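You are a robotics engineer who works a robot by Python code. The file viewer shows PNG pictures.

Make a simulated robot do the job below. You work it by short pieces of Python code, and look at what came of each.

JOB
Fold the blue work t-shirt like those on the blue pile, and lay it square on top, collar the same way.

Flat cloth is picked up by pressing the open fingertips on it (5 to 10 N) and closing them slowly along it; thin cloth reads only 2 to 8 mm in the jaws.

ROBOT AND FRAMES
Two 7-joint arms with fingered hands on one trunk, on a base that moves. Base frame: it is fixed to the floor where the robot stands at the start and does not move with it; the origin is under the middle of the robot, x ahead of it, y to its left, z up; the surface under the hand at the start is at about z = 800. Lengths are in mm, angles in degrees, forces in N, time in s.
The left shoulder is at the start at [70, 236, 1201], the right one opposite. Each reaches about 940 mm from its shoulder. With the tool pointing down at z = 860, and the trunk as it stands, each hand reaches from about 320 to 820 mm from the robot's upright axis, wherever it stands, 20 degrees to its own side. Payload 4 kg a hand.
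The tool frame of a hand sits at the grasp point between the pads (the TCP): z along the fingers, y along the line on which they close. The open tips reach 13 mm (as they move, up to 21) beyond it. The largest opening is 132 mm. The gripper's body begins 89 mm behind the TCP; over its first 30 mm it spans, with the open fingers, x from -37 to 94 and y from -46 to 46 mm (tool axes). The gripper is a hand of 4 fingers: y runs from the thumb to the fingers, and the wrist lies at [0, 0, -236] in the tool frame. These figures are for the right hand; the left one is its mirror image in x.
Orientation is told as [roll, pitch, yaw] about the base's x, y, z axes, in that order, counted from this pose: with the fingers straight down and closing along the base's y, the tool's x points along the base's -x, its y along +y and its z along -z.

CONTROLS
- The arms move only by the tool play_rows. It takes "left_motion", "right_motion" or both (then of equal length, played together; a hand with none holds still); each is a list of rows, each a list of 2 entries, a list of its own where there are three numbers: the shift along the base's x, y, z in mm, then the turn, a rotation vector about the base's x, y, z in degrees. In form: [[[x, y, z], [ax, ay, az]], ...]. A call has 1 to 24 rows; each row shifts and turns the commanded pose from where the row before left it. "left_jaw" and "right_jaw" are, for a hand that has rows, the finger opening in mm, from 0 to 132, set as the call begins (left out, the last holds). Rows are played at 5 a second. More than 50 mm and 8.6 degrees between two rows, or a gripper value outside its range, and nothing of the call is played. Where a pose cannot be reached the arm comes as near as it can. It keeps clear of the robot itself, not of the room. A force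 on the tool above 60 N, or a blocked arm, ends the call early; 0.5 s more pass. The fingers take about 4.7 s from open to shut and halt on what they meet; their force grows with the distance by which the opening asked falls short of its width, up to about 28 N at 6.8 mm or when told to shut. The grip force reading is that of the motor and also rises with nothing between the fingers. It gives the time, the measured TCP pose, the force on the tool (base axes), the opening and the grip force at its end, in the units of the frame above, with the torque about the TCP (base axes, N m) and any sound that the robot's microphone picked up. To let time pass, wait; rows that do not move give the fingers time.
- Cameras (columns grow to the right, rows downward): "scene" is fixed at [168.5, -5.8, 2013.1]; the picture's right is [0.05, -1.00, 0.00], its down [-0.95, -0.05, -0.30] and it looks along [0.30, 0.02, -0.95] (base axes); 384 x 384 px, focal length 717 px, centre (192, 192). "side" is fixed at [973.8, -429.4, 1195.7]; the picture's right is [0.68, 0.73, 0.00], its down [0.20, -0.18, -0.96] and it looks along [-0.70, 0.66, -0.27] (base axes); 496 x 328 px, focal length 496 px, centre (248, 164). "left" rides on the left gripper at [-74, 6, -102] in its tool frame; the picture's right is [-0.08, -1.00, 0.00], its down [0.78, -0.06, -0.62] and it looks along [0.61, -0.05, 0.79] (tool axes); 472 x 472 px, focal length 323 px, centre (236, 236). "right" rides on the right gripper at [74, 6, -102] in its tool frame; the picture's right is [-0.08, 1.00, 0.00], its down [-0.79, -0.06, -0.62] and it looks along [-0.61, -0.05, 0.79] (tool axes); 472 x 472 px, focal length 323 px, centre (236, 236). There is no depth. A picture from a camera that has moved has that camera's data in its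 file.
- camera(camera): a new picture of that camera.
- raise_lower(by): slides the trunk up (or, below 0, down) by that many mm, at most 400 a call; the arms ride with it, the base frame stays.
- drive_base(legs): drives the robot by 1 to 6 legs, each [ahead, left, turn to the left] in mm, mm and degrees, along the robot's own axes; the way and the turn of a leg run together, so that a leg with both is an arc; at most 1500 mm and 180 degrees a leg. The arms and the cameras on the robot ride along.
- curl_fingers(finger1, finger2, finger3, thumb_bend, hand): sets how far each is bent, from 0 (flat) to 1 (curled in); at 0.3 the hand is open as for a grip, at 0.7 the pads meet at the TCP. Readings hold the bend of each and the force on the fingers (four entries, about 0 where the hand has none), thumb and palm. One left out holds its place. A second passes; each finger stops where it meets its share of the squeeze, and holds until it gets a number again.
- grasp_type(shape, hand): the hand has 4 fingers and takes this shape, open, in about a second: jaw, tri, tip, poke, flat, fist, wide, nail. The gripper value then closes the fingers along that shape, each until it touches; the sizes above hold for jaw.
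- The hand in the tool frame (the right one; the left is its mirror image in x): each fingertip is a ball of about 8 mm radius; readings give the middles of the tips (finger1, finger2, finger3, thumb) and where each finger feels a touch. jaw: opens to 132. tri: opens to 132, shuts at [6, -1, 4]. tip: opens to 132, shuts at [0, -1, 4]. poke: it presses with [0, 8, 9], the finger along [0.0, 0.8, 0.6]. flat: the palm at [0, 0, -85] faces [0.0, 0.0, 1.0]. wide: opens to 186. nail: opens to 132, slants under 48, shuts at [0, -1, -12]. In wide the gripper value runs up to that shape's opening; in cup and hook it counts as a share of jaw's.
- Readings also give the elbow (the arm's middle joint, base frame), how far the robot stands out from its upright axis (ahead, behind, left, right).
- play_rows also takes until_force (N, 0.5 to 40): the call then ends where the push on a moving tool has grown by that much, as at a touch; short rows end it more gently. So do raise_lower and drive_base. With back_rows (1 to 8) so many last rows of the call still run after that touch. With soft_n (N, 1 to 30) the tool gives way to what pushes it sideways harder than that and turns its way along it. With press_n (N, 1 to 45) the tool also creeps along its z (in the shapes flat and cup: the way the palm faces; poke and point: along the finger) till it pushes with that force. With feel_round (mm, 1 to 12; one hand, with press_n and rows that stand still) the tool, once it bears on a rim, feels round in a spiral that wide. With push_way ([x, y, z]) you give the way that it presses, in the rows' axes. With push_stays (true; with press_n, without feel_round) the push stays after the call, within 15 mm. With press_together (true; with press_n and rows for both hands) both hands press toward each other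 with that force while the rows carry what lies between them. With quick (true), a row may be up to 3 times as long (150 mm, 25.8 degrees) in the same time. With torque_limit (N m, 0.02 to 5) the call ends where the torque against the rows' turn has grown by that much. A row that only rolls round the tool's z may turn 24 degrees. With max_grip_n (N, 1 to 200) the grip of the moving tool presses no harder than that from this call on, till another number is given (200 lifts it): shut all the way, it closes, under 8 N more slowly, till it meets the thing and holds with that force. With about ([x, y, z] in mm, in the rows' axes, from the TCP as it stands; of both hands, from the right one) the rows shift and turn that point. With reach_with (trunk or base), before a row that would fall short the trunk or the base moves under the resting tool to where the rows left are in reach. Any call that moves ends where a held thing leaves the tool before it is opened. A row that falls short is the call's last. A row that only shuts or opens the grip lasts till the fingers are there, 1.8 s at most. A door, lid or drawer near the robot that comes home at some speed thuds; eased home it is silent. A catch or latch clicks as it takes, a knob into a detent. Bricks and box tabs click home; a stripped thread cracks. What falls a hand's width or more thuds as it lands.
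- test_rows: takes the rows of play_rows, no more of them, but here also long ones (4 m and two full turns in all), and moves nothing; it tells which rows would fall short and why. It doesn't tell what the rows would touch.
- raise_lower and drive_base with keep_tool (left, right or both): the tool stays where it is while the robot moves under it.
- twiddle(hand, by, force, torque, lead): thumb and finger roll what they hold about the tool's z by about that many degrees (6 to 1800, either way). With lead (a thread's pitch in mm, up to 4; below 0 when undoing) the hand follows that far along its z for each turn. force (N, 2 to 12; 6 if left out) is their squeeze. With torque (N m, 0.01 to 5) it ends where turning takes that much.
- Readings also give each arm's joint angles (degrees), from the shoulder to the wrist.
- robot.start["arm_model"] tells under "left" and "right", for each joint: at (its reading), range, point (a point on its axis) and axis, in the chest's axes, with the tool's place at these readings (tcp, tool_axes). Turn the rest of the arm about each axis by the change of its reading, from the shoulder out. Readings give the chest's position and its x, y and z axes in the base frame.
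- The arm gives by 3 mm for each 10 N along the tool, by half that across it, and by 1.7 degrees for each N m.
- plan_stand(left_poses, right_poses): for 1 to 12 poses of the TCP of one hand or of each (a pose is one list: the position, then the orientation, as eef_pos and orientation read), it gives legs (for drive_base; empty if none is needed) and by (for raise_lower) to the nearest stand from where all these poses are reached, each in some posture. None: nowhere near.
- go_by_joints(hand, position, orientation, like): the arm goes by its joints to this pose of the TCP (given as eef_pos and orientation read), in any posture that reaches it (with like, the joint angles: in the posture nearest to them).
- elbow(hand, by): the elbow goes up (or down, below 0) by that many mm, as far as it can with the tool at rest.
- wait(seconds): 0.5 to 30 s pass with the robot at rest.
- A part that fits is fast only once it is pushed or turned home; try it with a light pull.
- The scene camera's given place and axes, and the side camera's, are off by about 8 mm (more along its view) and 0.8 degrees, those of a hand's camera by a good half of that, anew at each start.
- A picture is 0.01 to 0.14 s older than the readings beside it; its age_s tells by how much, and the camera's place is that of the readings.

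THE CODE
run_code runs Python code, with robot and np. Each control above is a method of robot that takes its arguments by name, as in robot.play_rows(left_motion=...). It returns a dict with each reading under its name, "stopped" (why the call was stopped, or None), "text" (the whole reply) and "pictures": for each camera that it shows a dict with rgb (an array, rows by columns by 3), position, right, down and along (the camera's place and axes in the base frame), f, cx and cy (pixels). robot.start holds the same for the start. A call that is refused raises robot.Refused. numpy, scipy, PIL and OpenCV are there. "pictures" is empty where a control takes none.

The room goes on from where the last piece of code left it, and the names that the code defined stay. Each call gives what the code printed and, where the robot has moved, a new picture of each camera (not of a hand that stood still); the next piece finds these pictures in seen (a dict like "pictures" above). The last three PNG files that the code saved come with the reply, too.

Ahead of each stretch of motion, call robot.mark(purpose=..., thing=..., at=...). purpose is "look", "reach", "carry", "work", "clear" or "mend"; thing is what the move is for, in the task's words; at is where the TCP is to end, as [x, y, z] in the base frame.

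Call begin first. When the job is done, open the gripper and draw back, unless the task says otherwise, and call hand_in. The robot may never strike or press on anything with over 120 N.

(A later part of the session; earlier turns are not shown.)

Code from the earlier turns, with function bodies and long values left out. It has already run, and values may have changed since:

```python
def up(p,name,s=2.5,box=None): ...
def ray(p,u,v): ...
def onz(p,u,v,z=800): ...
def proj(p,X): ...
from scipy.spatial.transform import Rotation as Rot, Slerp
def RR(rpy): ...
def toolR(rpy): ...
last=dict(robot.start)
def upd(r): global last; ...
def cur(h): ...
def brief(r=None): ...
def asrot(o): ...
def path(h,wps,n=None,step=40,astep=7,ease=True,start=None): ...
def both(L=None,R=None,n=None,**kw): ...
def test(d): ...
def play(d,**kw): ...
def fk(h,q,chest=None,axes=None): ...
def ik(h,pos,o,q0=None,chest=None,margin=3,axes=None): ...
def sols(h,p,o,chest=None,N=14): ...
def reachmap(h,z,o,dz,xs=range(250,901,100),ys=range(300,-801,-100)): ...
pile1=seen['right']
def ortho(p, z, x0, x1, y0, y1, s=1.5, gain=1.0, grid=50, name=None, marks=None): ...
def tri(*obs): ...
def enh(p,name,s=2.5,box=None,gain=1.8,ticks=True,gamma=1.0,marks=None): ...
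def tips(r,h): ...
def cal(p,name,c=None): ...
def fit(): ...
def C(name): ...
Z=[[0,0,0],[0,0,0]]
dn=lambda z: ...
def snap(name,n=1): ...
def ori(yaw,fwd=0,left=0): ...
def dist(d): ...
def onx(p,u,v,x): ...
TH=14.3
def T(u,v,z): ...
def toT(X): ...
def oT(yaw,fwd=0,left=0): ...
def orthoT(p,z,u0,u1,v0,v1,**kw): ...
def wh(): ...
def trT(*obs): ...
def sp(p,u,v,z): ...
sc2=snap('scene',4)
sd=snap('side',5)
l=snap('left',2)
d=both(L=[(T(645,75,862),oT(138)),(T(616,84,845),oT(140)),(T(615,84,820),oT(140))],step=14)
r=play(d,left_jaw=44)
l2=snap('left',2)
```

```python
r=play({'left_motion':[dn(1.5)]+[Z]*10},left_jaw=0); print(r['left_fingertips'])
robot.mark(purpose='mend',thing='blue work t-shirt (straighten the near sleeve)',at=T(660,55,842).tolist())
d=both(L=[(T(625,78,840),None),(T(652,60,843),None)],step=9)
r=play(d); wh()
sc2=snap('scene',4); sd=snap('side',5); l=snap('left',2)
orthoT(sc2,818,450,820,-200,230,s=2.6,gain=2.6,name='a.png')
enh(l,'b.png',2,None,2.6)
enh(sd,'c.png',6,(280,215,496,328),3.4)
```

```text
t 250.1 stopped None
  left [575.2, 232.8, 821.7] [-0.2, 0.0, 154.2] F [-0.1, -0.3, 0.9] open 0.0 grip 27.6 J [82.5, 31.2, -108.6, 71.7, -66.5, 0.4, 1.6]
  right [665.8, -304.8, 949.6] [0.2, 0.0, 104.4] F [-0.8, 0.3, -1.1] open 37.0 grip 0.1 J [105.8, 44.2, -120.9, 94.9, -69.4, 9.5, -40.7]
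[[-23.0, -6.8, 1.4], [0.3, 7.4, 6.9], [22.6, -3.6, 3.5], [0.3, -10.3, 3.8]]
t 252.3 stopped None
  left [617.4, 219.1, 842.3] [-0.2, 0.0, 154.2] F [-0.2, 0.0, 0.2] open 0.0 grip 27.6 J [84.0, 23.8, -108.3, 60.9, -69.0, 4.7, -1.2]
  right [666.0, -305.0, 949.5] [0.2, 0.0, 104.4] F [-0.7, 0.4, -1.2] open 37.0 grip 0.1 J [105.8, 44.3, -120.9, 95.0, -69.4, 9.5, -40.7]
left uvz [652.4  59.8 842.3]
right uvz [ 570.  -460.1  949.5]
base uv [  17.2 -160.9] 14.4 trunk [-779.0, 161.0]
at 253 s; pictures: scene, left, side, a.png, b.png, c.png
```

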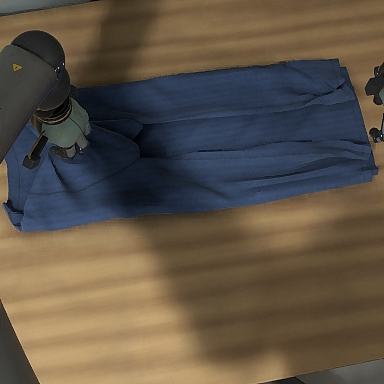

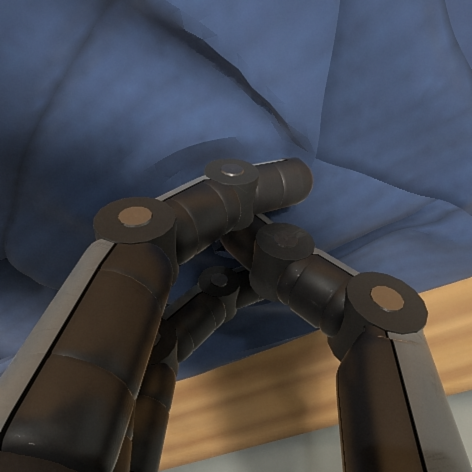

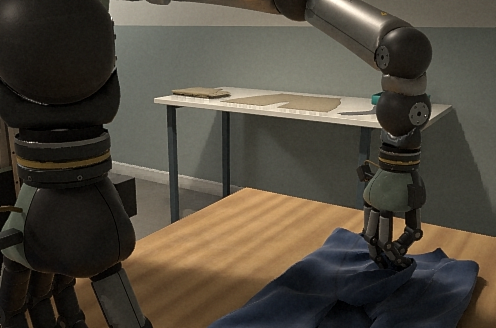

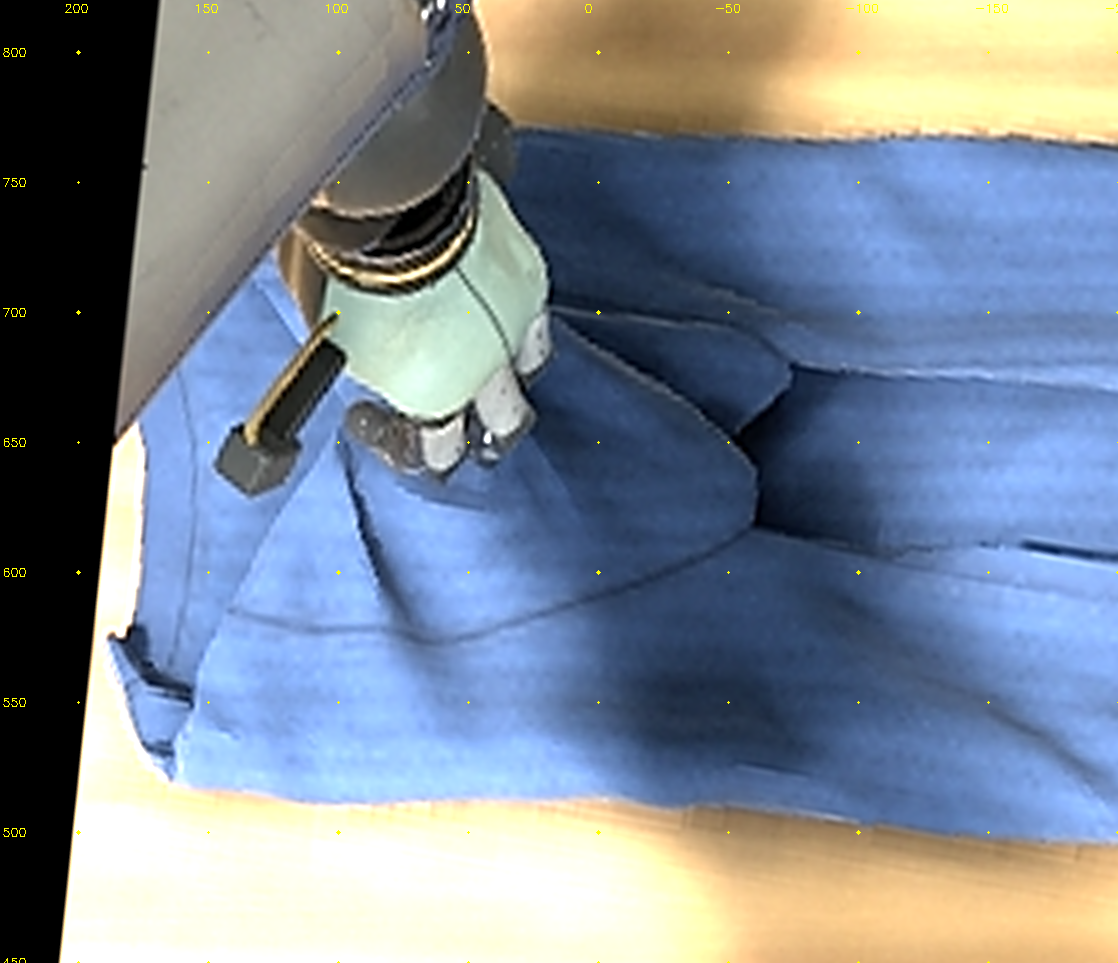

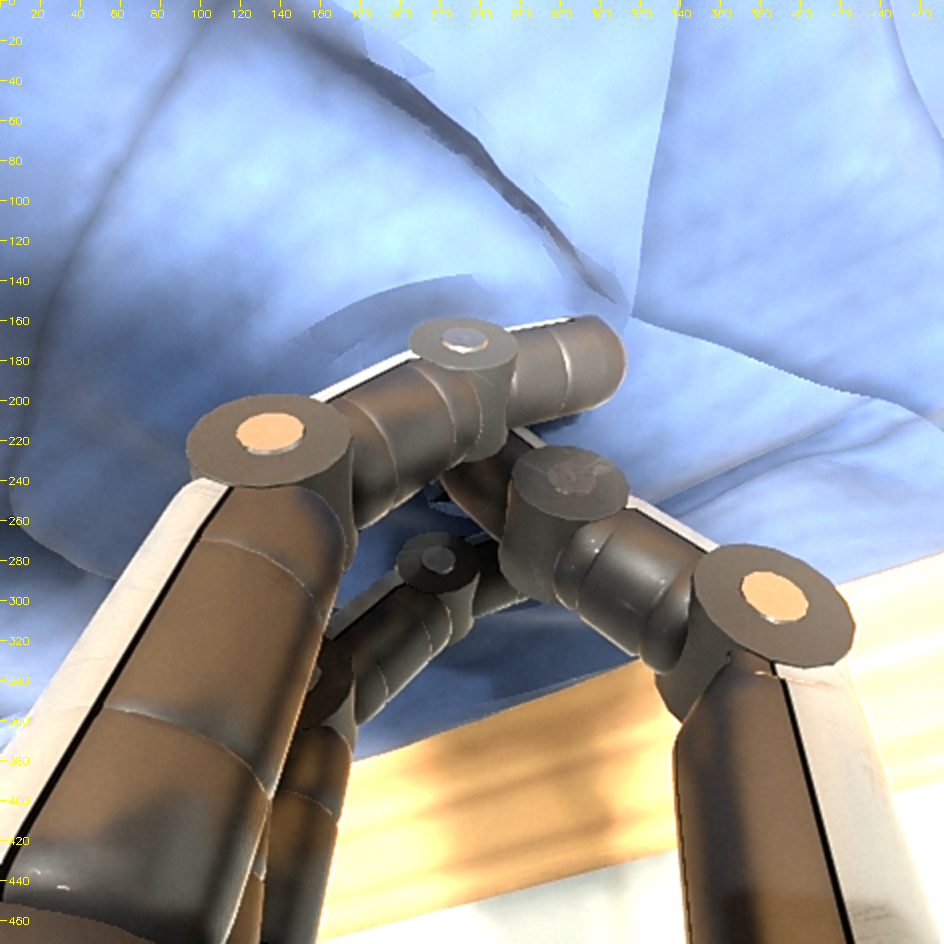

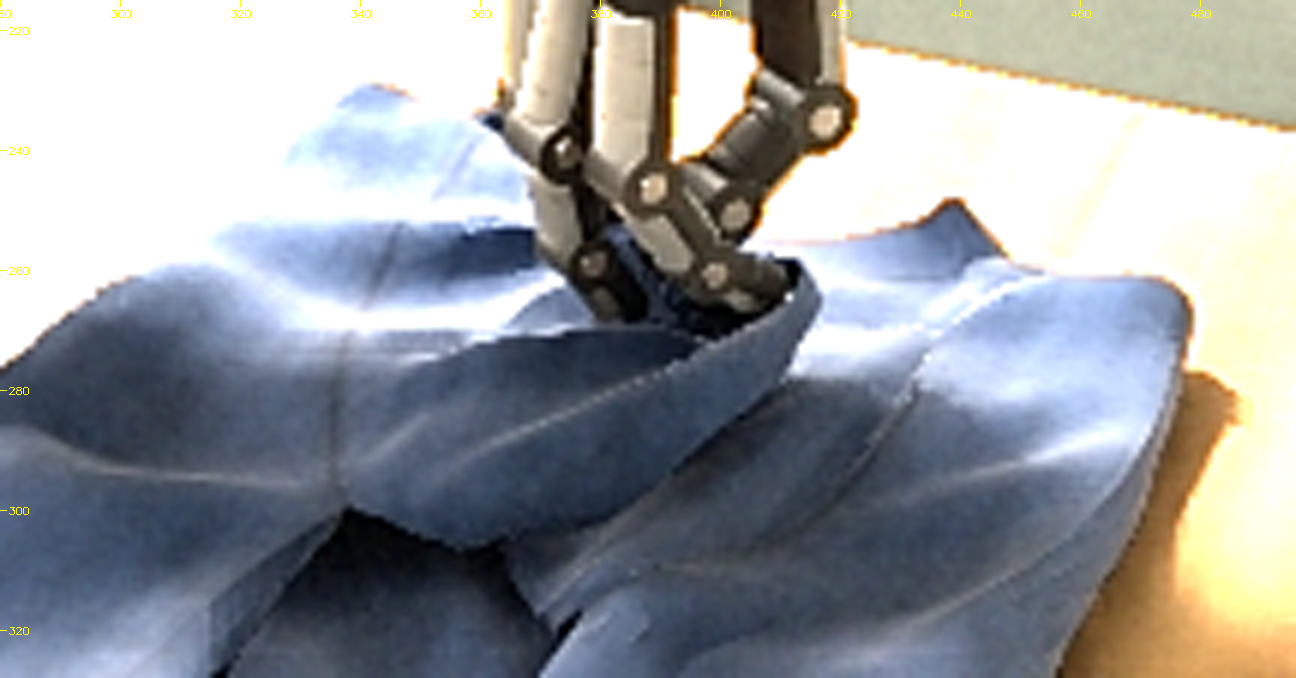

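```python
d=both(L=[(T(640,60,838),None),(T(628,60,833),None)],step=6)
r=play(d)
robot.mark(purpose='clear',thing='blue work t-shirt',at=T(680,150,930).tolist())
r=play({'left_motion':[Z]*6},left_jaw=34)
d=both(L=[(T(636,62,875),None),(T(700,145,930),oT(100))],step=22)
r=play(d); wh()
sc2=snap('scene',4); sd=snap('side',5); l=snap('left',2)
orthoT(sc2,816,400,850,-520,280,s=1.5,gain=2.4,name='a.png')
enh(l,'b.png',2,None,2.6)
enh(sd,'c.png',6,(280,215,496,328),3.4)
```

```text
t 254.2 stopped None
  left [593.4, 213.7, 833.8] [-0.3, 0.0, 154.2] F [0.0, 0.0, 0.5] open 0.0 grip 28.4 J [83.1, 27.6, -107.3, 68.7, -68.4, 1.1, 2.2]
  right [665.9, -304.8, 949.6] [0.2, 0.0, 104.4] F [-0.8, 0.5, -1.1] open 37.0 grip 0.1 J [105.8, 44.2, -120.9, 94.9, -69.4, 9.5, -40.7]
t 256.3 stopped None
  left [593.4, 213.8, 833.8] [-0.2, 0.0, 154.2] F [-0.1, 0.0, 0.5] open 35.0 grip 0.0 J [83.1, 27.6, -107.3, 68.7, -68.4, 1.2, 2.2]
  right [665.9, -304.8, 949.6] [0.2, 0.0, 104.4] F [-0.7, 0.3, -1.3] open 37.0 grip 0.1 J [105.8, 44.2, -120.9, 94.9, -69.4, 9.5, -40.7]
t 259.4 stopped None
  left [642.9, 314.1, 929.4] [0.2, -0.2, 114.6] F [-0.3, 0.2, 0.3] open 35.0 grip 0.1 J [95.2, 22.6, -121.0, 47.6, -71.0, 22.6, -52.2]
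  right [665.9, -304.8, 949.6] [0.2, 0.0, 104.4] F [-0.7, 0.5, -1.0] open 37.0 grip 0.1 J [105.9, 44.3, -120.9, 95.0, -69.5, 9.5, -40.7]
left uvz [700.6 145.6 929.4]
right uvz [ 570.  -459.8  949.6]
base uv [  17.2 -160.9] 14.4 trunk [-779.0, 161.0]
at 259 s; pictures: scene, left, side, a.png, b.png, c.png
```

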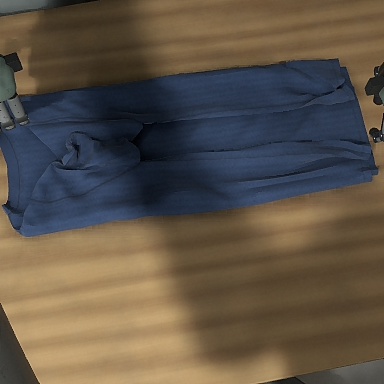

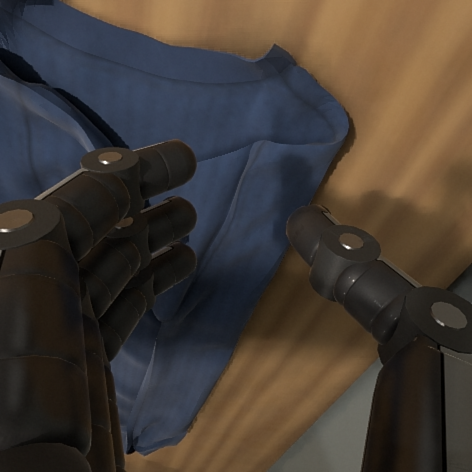

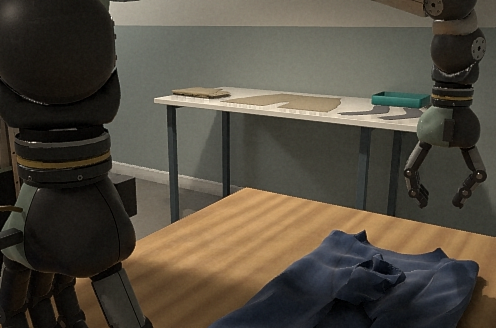

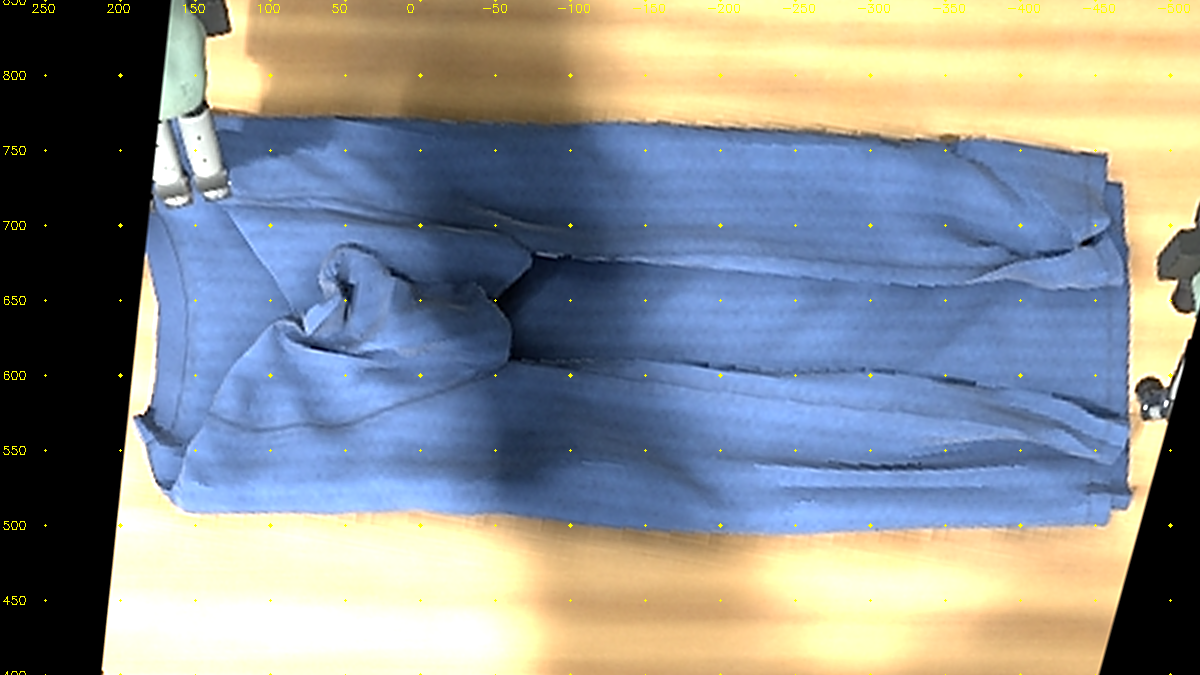

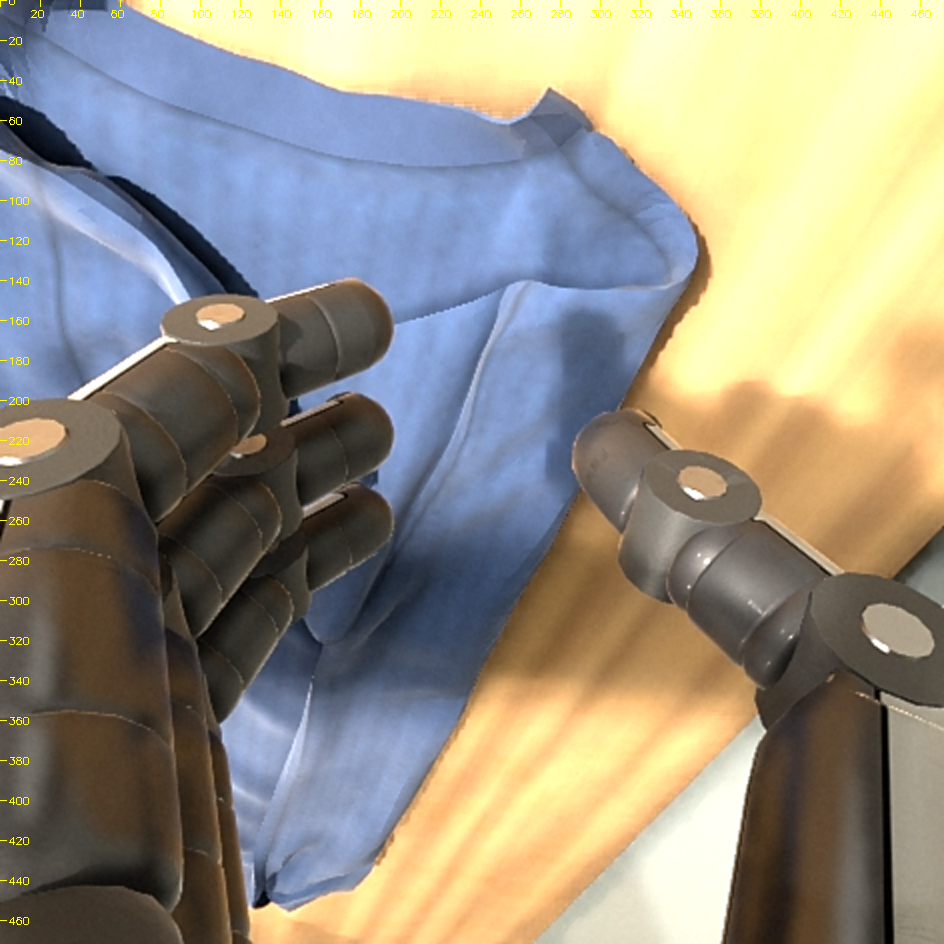

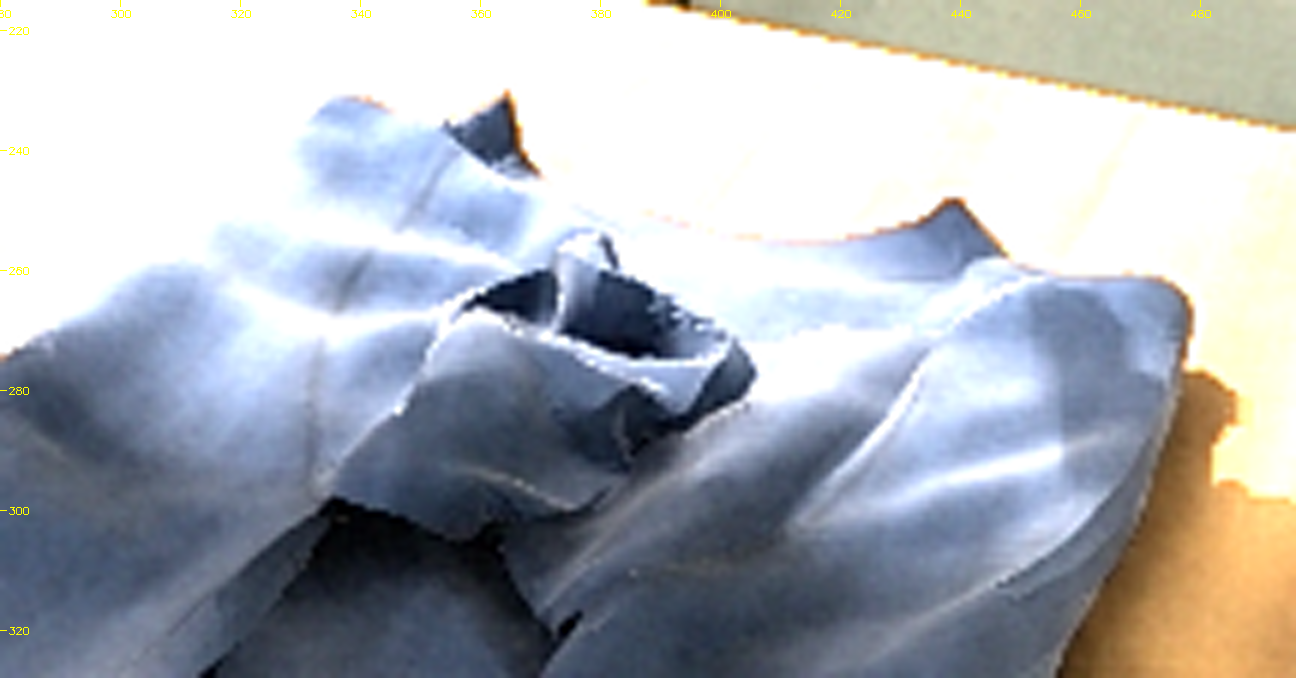

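```python
import os
fs=sorted(os.listdir('.')); print(len(fs),fs[:40])
pc=cal(pile1,'right')
for z in (835,847,860):
    pts=[onz(pc,*uv,z) for uv in [(166,9),(283,56),(102,26),(317,103),(89,231),(238,269)]]
    print(z,[p[:2].round(0).tolist() for p in pts])
```

```text
10 ['.link', '.mark', '.new', '.shown', 'a.png', 'b.png', 'c.png', 'now.json', 'pics', 'printed.txt']
835 [[494.0, -428.0], [642.0, -424.0], [426.0, -471.0], [709.0, -458.0], [439.0, -793.0], [719.0, -785.0]]
847 [[496.0, -427.0], [640.0, -423.0], [430.0, -469.0], [706.0, -456.0], [443.0, -782.0], [715.0, -775.0]]
860 [[498.0, -425.0], [638.0, -421.0], [434.0, -466.0], [701.0, -454.0], [446.0, -770.0], [711.0, -763.0]]
at 259 s; pictures: none, as the robot has not moved
```

```python
def chestT(u,v,hd,z=None):
    z=last['chest position'][2] if z is None else z
    A=Rot.from_euler('z',TH+hd,degrees=True).as_matrix().T
    return T(u,v,z)+A[0]*4,A
def chk(h,pos,o,b,q0=None,z=None):
    c,A=chestT(*b,z=z); q,e=ik(h,np.array(pos,float),o,q0=q0,chest=c,axes=A,margin=2); return q,e
qR=[88,15,-120,85,-60,0,70]; qL=[85,15,-122,50,-58,15,-130]
for b in [(90,-15,0),(90,-15,6),(80,-30,10),(100,-20,5),(110,-40,10)]:
    a=chk('left',T(757,160,815),oT(-8),b,qL); c=chk('right',T(526,161,815),oT(15),b,qR)
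    print(b,a[0].round(0),round(a[1],1),c[0].round(0),round(c[1],1))
```

```text
(90, -15, 0) [  85.    7. -129.   43.  -57.   24. -143.] 0.0 [  77.  -21. -109.   59.  -72.   -3.   66.] 0.0
(90, -15, 6) [  83.   -7. -144.   31.  -50.   39. -139.] 0.0 [  83.  -15. -116.   69.  -65.    3.   77.] 0.0
(80, -30, 10) [  79.  -13. -145.   19.  -52.   42. -145.] 14.5 [  83.  -12. -116.   69.  -64.    3.   78.] 0.0
(100, -20, 5) [  84.   -1. -134.   37.  -56.   29. -143.] 0.0 [  83.  -17. -116.   69.  -65.    2.   78.] 0.0
(110, -40, 10) [  84.   -7. -140.   33.  -52.   35. -142.] 0.0 [  83.  -14. -115.   72.  -65.    1.   82.] 0.0
at 259 s; pictures: none, as the robot has not moved
```

```python
def segd(a,b,c,d_):
    t=np.linspace(0,1,15)[:,None]; P1=a+(b-a)*t; P2=c+(d_-c)*t
    return np.min(np.linalg.norm(P1[:,None]-P2[None],axis=2))
def clear(ql,qr,b,z=None):
    c,A=chestT(*b,z=z); out=[]
    ch={}
    for h,q in(('left',ql),('right',qr)):
        p,Tm,pts=fk(h,q,c,A); ch[h]=[pts[1],pts[3],pts[4],pts[5],p]
    return round(min(segd(ch['left'][i],ch['left'][i+1],ch['right'][j],ch['right'][j+1]) for i in range(4) for j in range(4))),[toT(ch[h][1]).round(0).tolist() for h in ch]
def both_chk(pl,ol,pr,orr,b,z=None,ql=None,qr=None):
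    a=chk('left',pl,ol,b,qL if ql is None else ql,z); c=chk('right',pr,orr,b,qR if qr is None else qr,z)
    print(b,'L',a[0].round(0),round(a[1],1),'R',c[0].round(0),round(c[1],1),'clear',clear(a[0],c[0],b,z)); return a[0],c[0]
for b in [(100,-15,2),(110,-10,0)]:
    both_chk(T(757,160,815),oT(-8),T(526,161,815),oT(15),b)
    both_chk(T(757,160,900),oT(-8),T(526,161,900),oT(15),b)
print('mid'); both_chk(T(752,20,930),oT(0,10,0),T(521,20,930),oT(0,0,0),(100,-15,2))
print('hem')
for b in [(100,-470,2),(100,-540,2),(100,-600,2)]:
    both_chk(T(740,-360,900),oT(5,5,15),T(510,-360,900),oT(-5,0,15),b)
    both_chk(T(740,-462,840),oT(10,0,35),T(510,-462,840),oT(-10,0,35),b)
    both_chk(T(740,-462,815),oT(10),T(510,-462,815),oT(-10),b)
```

```text
(100, -15, 2) L [  85.    5. -129.   44.  -57.   23. -143.] 0.0 R [  83.  -20. -117.   66.  -65.    3.   76.] 0.0 clear (110, [[506.0, 242.0, 1251.0], [486.0, -93.0, 1247.0]])
(100, -15, 2) L [  94.   10. -124.   55.  -64.   22. -142.] 0.0 R [  92.  -17. -110.   75.  -70.    7.   80.] 0.0 clear (113, [[507.0, 270.0, 1309.0], [497.0, -107.0, 1303.0]])
(110, -10, 0) L [  86.   11. -126.   52.  -58.   18. -140.] 0.0 R [  82.  -21. -116.   67.  -66.    2.   75.] 0.0 clear (128, [[523.0, 267.0, 1259.0], [489.0, -95.0, 1243.0]])
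(110, -10, 0) L [  95.   15. -122.   62.  -65.   18. -139.] 0.0 R [  92.  -19. -110.   76.  -71.    7.   81.] 0.0 clear (130, [[522.0, 292.0, 1315.0], [500.0, -107.0, 1303.0]])
mid
(100, -15, 2) L [  95.    2. -115.   63.  -65.    7. -119.] 0.0 R [  97.    7. -108.  105.  -72.    2.   99.] 0.0 clear (128, [[509.0, 216.0, 1320.0], [525.0, -248.0, 1332.0]])
hem
(100, -470, 2) L [  93.   -4. -123.   53.  -74.   10. -119.] 0.0 R [  88.    8. -106.  103.  -60.   -7.  100.] 0.0 clear (126, [[508.0, -271.0, 1301.0], [526.0, -712.0, 1280.0]])
(100, -470, 2) L [  81.  -21. -124.   34.  -82.   -1. -116.] 85.1 R [  76.   39. -113.  113.  -30.   -8.   74.] 0.0 clear (172, [[475.0, -370.0, 1234.0], [460.0, -891.0, 1220.0]])
(100, -470, 2) L [  81.  -18. -139.   27.  -57.   35. -113.] 0.0 R [  84.    9. -115.  100.  -65.  -10.  102.] 0.0 clear (90, [[481.0, -350.0, 1225.0], [523.0, -716.0, 1250.0]])
(100, -540, 2) L [  95.    6. -123.   62.  -72.    7. -120.] 0.0 R [  86.   -3. -104.   92.  -61.   -5.  100.] 0.0 clear (130, [[509.0, -278.0, 1312.0], [520.0, -714.0, 1272.0]])
(100, -540, 2) L [  80.  -21. -133.   30.  -82.    7. -119.] 53.0 R [  74.   29. -110.  108.  -32.  -12.   79.] 0.0 clear (144, [[474.0, -437.0, 1227.0], [487.0, -903.0, 1205.0]])
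(100, -540, 2) L [  82.   -4. -122.   39.  -63.   18. -122.] 0.0 R [  82.   -2. -113.   89.  -67.   -7.  103.] 0.0 clear (115, [[502.0, -341.0, 1237.0], [518.0, -720.0, 1241.0]])
(100, -600, 2) L [  96.   14. -125.   66.  -70.    5. -124.] 0.0 R [  85.  -13. -103.   79.  -62.   -3.   99.] 0.0 clear (129, [[502.0, -292.0, 1319.0], [505.0, -716.0, 1268.0]])
(100, -600, 2) L [  79.  -21. -145.   25.  -80.   17. -121.] 28.9 R [  73.   19. -108.  102.  -34.  -13.   83.] 0.0 clear (117, [[474.0, -493.0, 1216.0], [501.0, -908.0, 1193.0]])
(100, -600, 2) L [  83.    5. -121.   47.  -62.   16. -124.] 0.0 R [  81.  -12. -112.   77.  -68.   -5.  102.] 0.0 clear (122, [[505.0, -345.0, 1246.0], [502.0, -723.0, 1235.0]])
at 259 s; pictures: none, as the robot has not moved
```

```python
robot.mark(purpose='reach',thing='blue work t-shirt (both shoulder corners)',at=T(757,160,815).tolist())
r=upd(robot.drive_base(legs=[[88,149,0]],keep_tool='left')); brief(r); wh()
d=both(L=[(T(745,160,920),oT(40)),(T(757,160,880),oT(-8))],R=[(T(540,-20,930),oT(45)),(T(526,161,880),oT(15))],step=38)
r=test(d)
```

```text
t 263.6 stopped None
  left [641.2, 314.7, 929.6] [0.3, 0.1, 114.6] F [0.2, 0.2, 0.2] open 35.0 grip 0.0 J [95.8, 24.3, -110.3, 80.4, -73.1, 8.2, -23.3]
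  right [713.2, -137.4, 949.8] [0.2, 0.0, 104.4] F [-0.5, 0.4, -0.9] open 37.0 grip 0.0 J [105.9, 44.3, -120.9, 95.0, -69.5, 9.6, -40.7]
left uvz [699.1 146.6 929.6]
right uvz [ 657.2 -309.3  949.8]
base uv [104.3 -10.3] 14.6 trunk [-779.0, 161.0]
every row is in reach
left fingertips at the last pose, as now bent (base frame): [[715.0, 369.0, 875.0], [692.0, 367.0, 875.0], [670.0, 364.0, 875.0], [698.0, 315.0, 876.0]]
right fingertips at the last pose, as now bent (base frame): [[437.0, 298.0, 874.0], [457.0, 309.0, 875.0], [477.0, 320.0, 875.0], [484.0, 262.0, 877.0]]
at 264 s; pictures: scene, right, side
```

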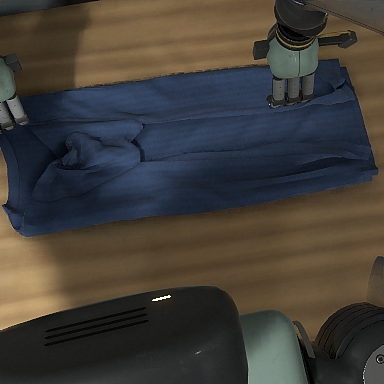

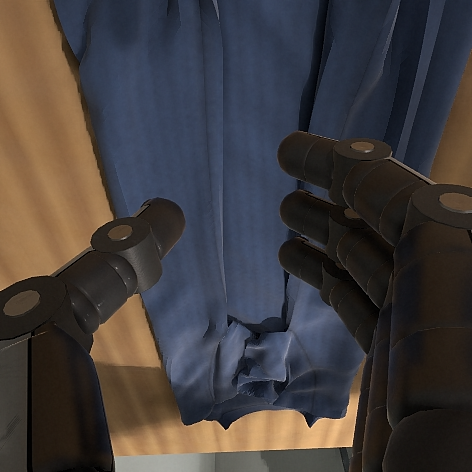

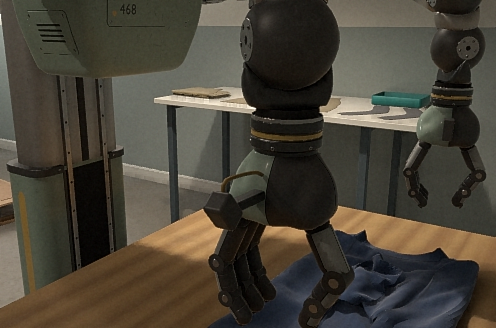

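```python
r=play(d,left_jaw=42,right_jaw=42); wh()
l=snap('left',3); rr=snap('right',3)
orthoT(l,812,620,830,60,260,s=4,gain=2.6,name='a.png',marks=[(757,160)])
orthoT(rr,812,450,660,60,260,s=4,gain=2.6,name='b.png',marks=[(526,161)])
```

```text
t 268.2 stopped None
  left [694.5, 343.1, 880.0] [0.1, 0.1, 6.3] F [-0.1, 0.0, 0.3] open 41.6 grip 0.1 J [95.7, 13.3, -127.6, 61.2, -59.7, 21.4, -136.1]
  right [470.2, 286.7, 879.8] [0.0, 0.2, 29.3] F [-0.7, 0.2, -1.2] open 42.6 grip 0.1 J [89.1, -18.5, -109.0, 73.8, -71.7, 4.3, 78.2]
left uvz [757.7 160.9 880. ]
right uvz [526.4 161.7 879.8]
base uv [104.2 -10.4] 14.6 trunk [-779.0, 161.0]
at 268 s; pictures: scene, right, left, side, a.png, b.png
```

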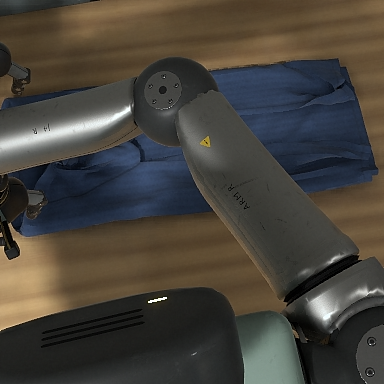

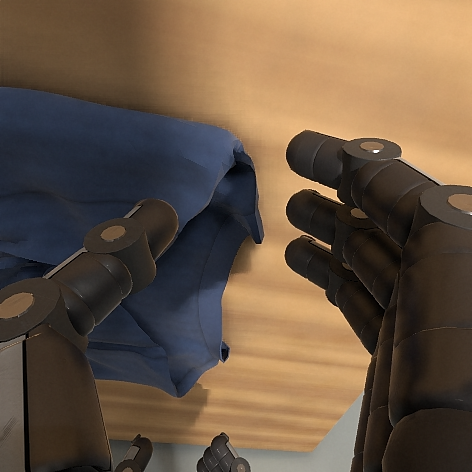

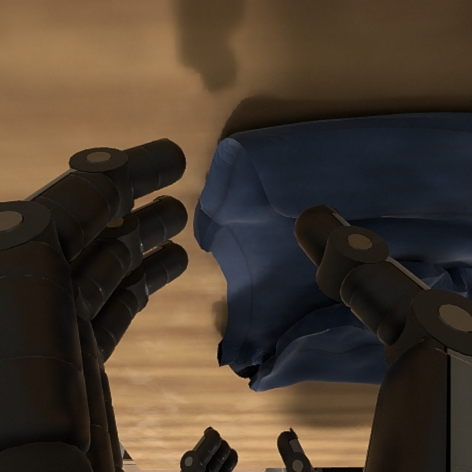

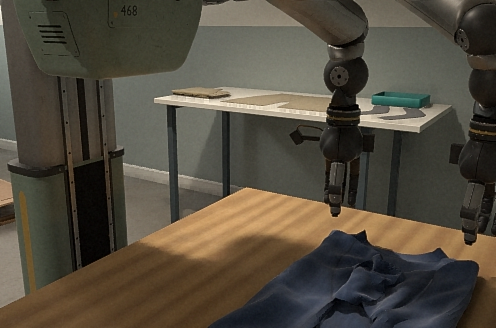

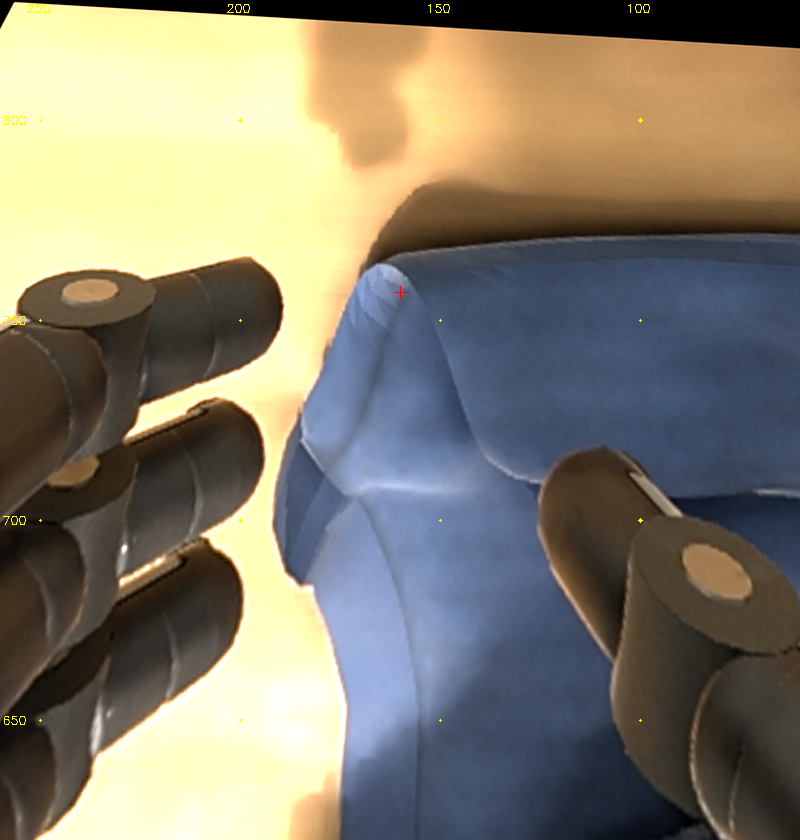

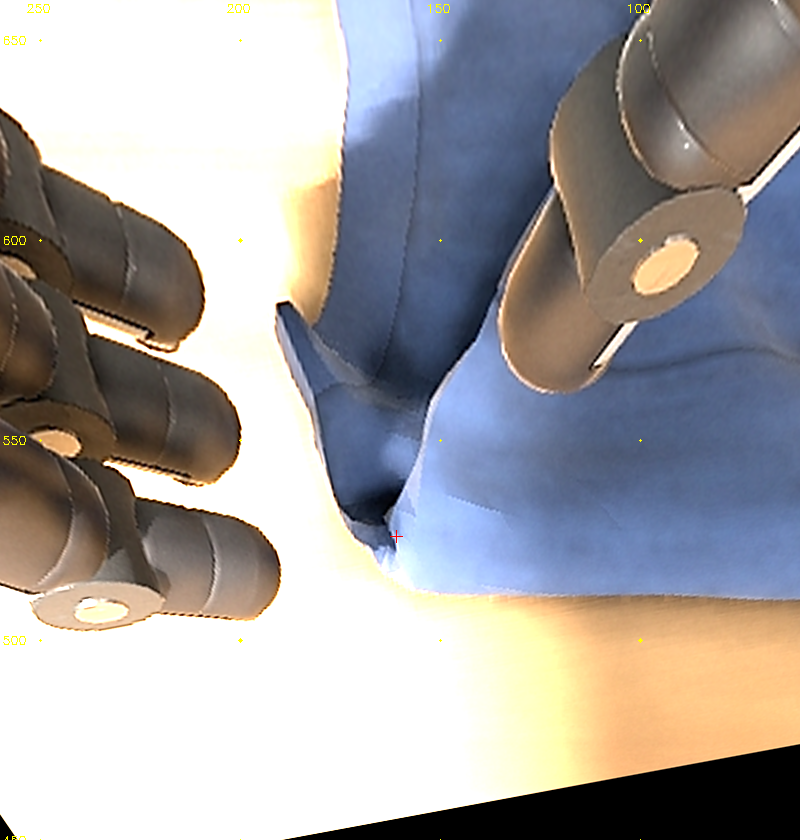

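```python
d=both(L=[(T(753,158,822),oT(-8))],R=[(T(526,158,822),oT(15))],step=14)
r=test(d)
if 'short' not in r['text']:
    r=play(d)
    r=play({'left_motion':[Z]*5,'right_motion':[Z]*5},press_n=3)
    r=play({'left_motion':[Z]*9,'right_motion':[Z]*9},left_jaw=0,right_jaw=0,press_n=3); wh()
    print(r['left_fingertips'],r['right_fingertips'])
```

```text
every row is in reach
left fingertips at the last pose, as now bent (base frame): [[711.0, 370.0, 817.0], [688.0, 367.0, 817.0], [665.0, 364.0, 817.0], [695.0, 308.0, 818.0]]
right fingertips at the last pose, as now bent (base frame): [[436.0, 297.0, 816.0], [456.0, 308.0, 817.0], [476.0, 319.0, 817.0], [486.0, 256.0, 819.0]]
t 270.0 stopped None
  left [690.9, 338.6, 822.4] [0.1, 0.2, 6.3] F [-0.2, 0.2, 0.4] open 41.6 grip 0.1 J [89.0, 10.9, -129.2, 55.8, -55.4, 19.9, -136.5]
  right [470.6, 282.8, 822.7] [-0.4, -0.1, 29.3] F [-0.8, 0.2, -0.6] open 42.6 grip 0.0 J [83.2, -20.2, -115.0, 68.8, -66.8, 1.6, 75.8]
t 271.6 stopped None
  left [691.0, 338.4, 817.4] [0.0, 0.1, 6.3] F [-0.2, -0.2, 0.7] open 41.6 grip 0.1 J [88.4, 10.6, -129.4, 55.1, -55.0, 19.9, -136.6]
  right [470.5, 282.8, 817.6] [-0.5, -0.2, 29.4] F [0.0, 0.0, 2.7] open 41.2 grip 0.2 J [82.6, -20.5, -115.5, 68.1, -66.5, 1.4, 75.5]
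t 276.8 stopped None
  left [691.4, 338.5, 816.5] [-0.2, 0.2, 6.3] F [-0.6, -0.5, 3.3] open 0.0 grip 28.3 J [88.2, 10.5, -129.5, 54.6, -54.8, 20.3, -136.9]
  right [470.7, 282.9, 816.4] [-0.4, -0.2, 29.4] F [0.3, -0.2, 2.4] open 0.0 grip 27.9 J [82.5, -20.5, -115.6, 67.9, -66.4, 1.3, 75.2]
left uvz [753.6 157.2 816.5]
right uvz [526.  157.9 816.4]
base uv [104.2 -10.4] 14.6 trunk [-779.0, 161.0]
[[-23.1, -8.3, -0.2], [-0.3, 6.7, 6.6], [22.9, -2.2, 2.5], [0.0, -10.2, 3.0]] [[22.6, -13.9, -2.3], [-0.2, 9.2, 6.8], [-23.3, -5.7, 0.9], [-0.2, -7.9, 0.6]]
at 277 s; pictures: scene, right, left, side
```

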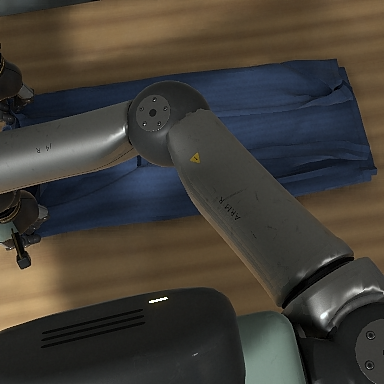

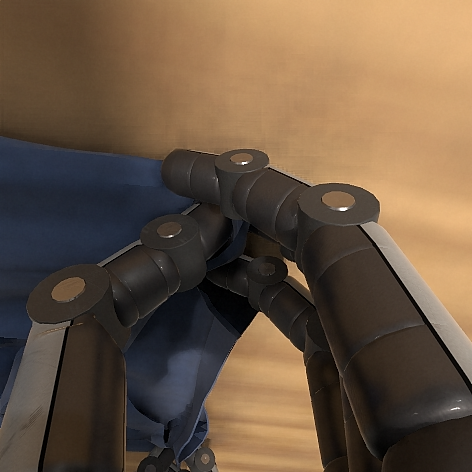

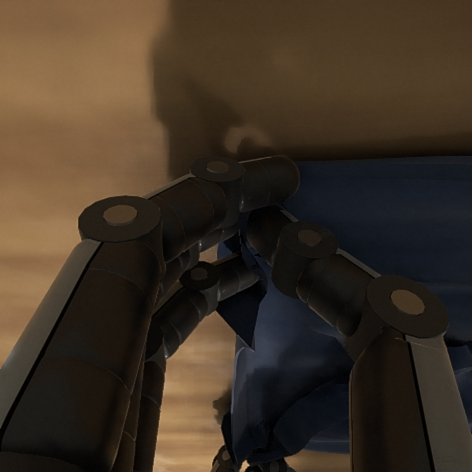

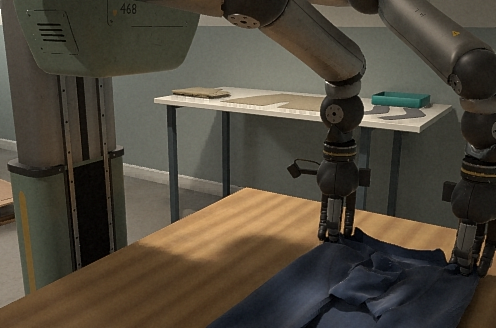

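```python
robot.mark(purpose='work',thing='blue work t-shirt (fold it in half)',at=T(740,-460,845).tolist())
d=both(L=[(T(754,148,850),oT(-5,3)),(T(753,100,892),oT(0,6,6))],R=[(T(524,148,850),oT(12)),(T(521,100,892),oT(4,0,10))],step=14)
r=test(d)
if 'short' not in r['text']:
    r=play(d); wh()
    sd=snap('side',4); enh(sd,'c.png',4,(190,130,496,328),3.4)
```

```text
every row is in reach
left fingertips at the last pose, as now bent (base frame): [[729.0, 279.0, 894.0], [704.0, 290.0, 885.0], [684.0, 275.0, 885.0], [708.0, 273.0, 887.0]]
right fingertips at the last pose, as now bent (base frame): [[463.0, 205.0, 890.0], [477.0, 235.0, 885.0], [504.0, 227.0, 889.0], [482.0, 218.0, 888.0]]
t 279.3 stopped None
  left [704.4, 282.8, 891.6] [5.9, -6.0, 13.9] F [-0.7, 0.0, 0.2] open 0.0 grip 27.8 J [95.9, 7.2, -123.6, 65.6, -63.9, 10.1, -119.3]
  right [479.8, 225.1, 890.6] [10.3, -0.6, 18.4] F [0.2, 0.5, -0.9] open 0.0 grip 28.0 J [86.5, 2.4, -104.2, 97.1, -65.9, -6.0, 89.4]
left uvz [752.4 100.1 891.6]
right uvz [520.5  99.6 890.6]
base uv [104.2 -10.4] 14.6 trunk [-779.0, 161.0]
at 280 s; pictures: scene, right, left, side, c.png
```

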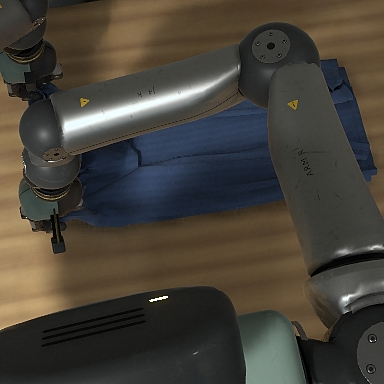

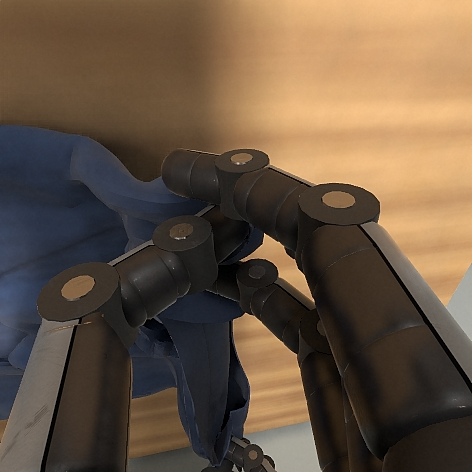

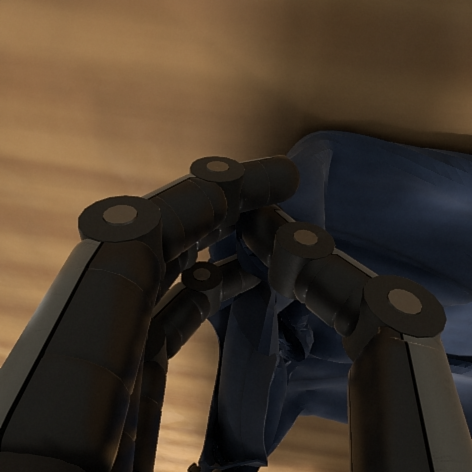

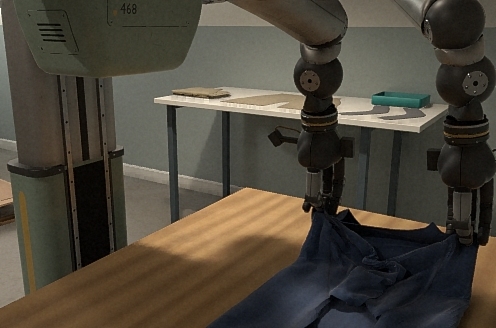

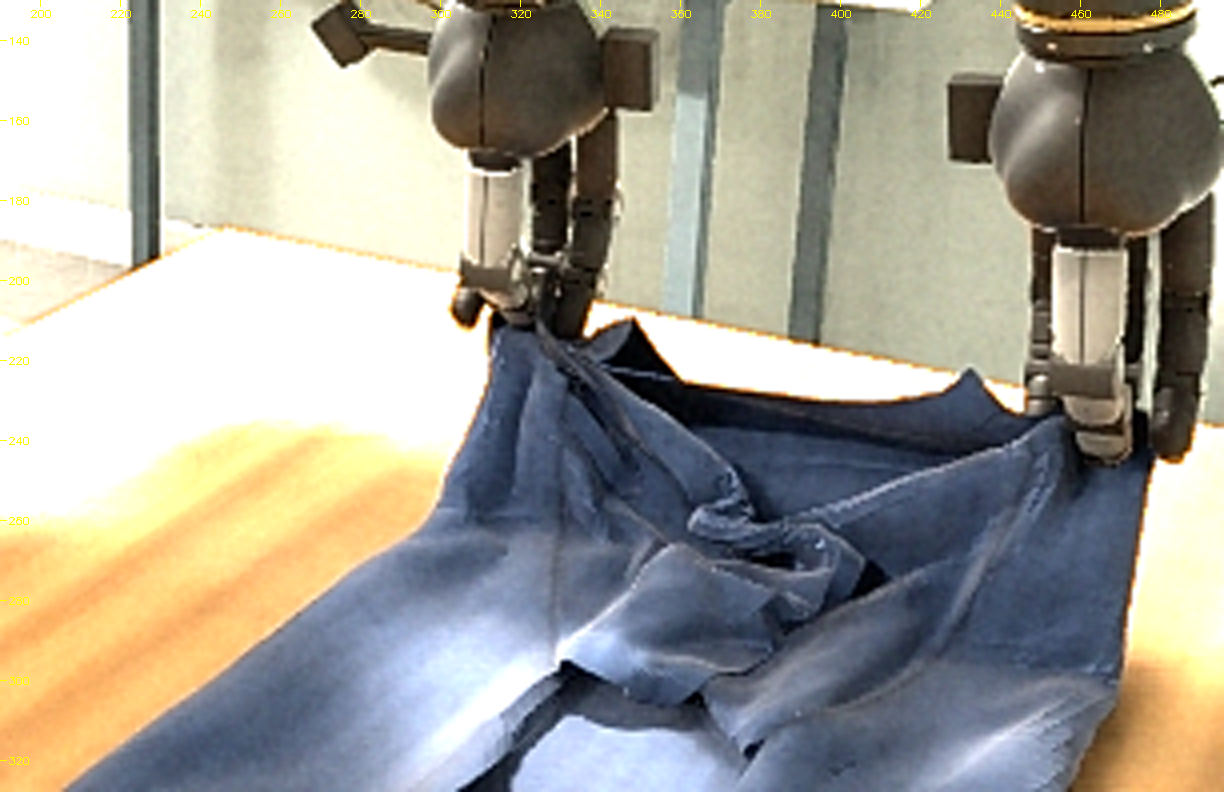

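```python
wh()
ps=snap('scene',3); pd=snap('side',3)
enh(ps,'s.png',2,None,1.3); enh(pd,'d.png',2,None,1.3)
```

```text
left uvz [752.4 100.1 891.6]
right uvz [520.5  99.6 890.6]
base uv [104.2 -10.4] 14.6 trunk [-779.0, 161.0]
at 280 s; pictures: s.png, d.png
```

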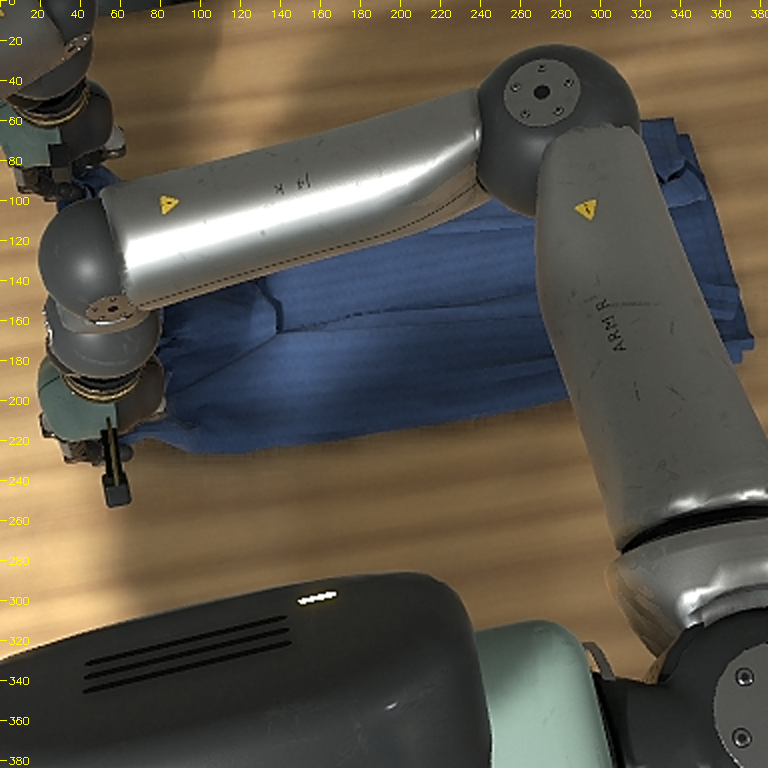

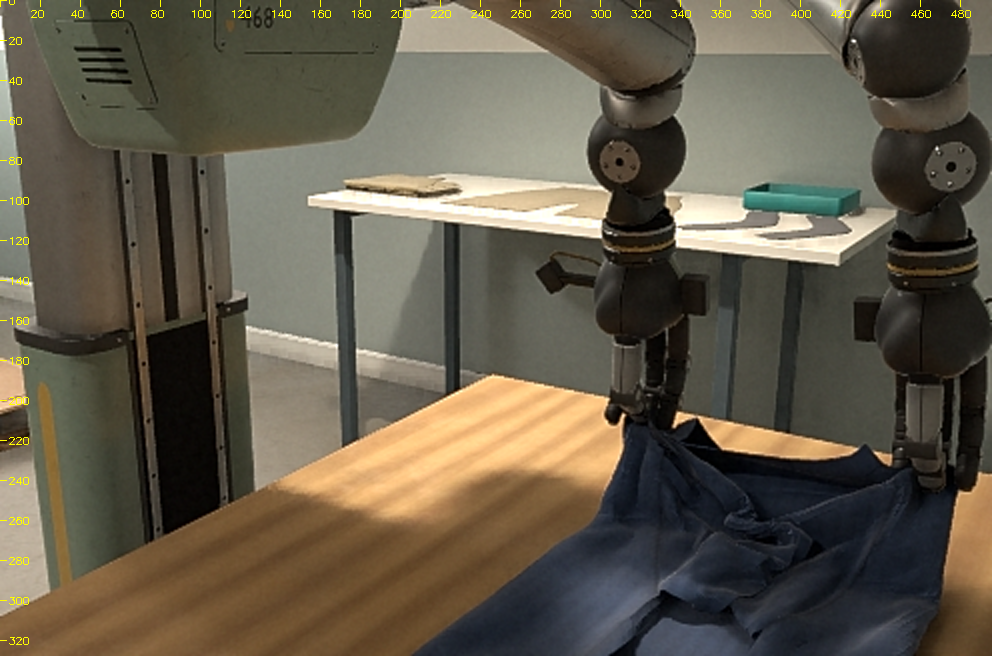

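```python
robot.mark(purpose="work", thing="blue work t-shirt (fold in half, shoulders to hem)", at=T(513,-460,840).round().tolist())
r=upd(robot.drive_base(legs=[[-12,-500,0]])); brief(r); wh()
ps=snap('scene',3); pd=snap('side',3)
enh(ps,'s.png',2,None,1.3); enh(pd,'d.png',2,None,1.3)
```

```text
t 282.9 stopped None
  left [815.6, -196.7, 891.9] [6.0, -6.5, 14.2] F [-0.6, -0.2, 0.2] open 0.0 grip 28.2 J [96.0, 7.4, -123.5, 66.3, -63.8, 9.3, -118.8]
  right [591.5, -255.3, 890.6] [10.2, -0.6, 18.7] F [-0.3, 0.5, -1.0] open 0.0 grip 28.0 J [86.5, 2.3, -104.2, 97.1, -66.0, -6.0, 89.4]
left uvz [ 741.7 -392.1  891.9]
right uvz [ 510.1 -393.5  890.6]
base uv [  92.4 -508.7] 14.6 trunk [-780.0, 160.0]
at 283 s; pictures: scene, right, left, side, s.png, d.png
```

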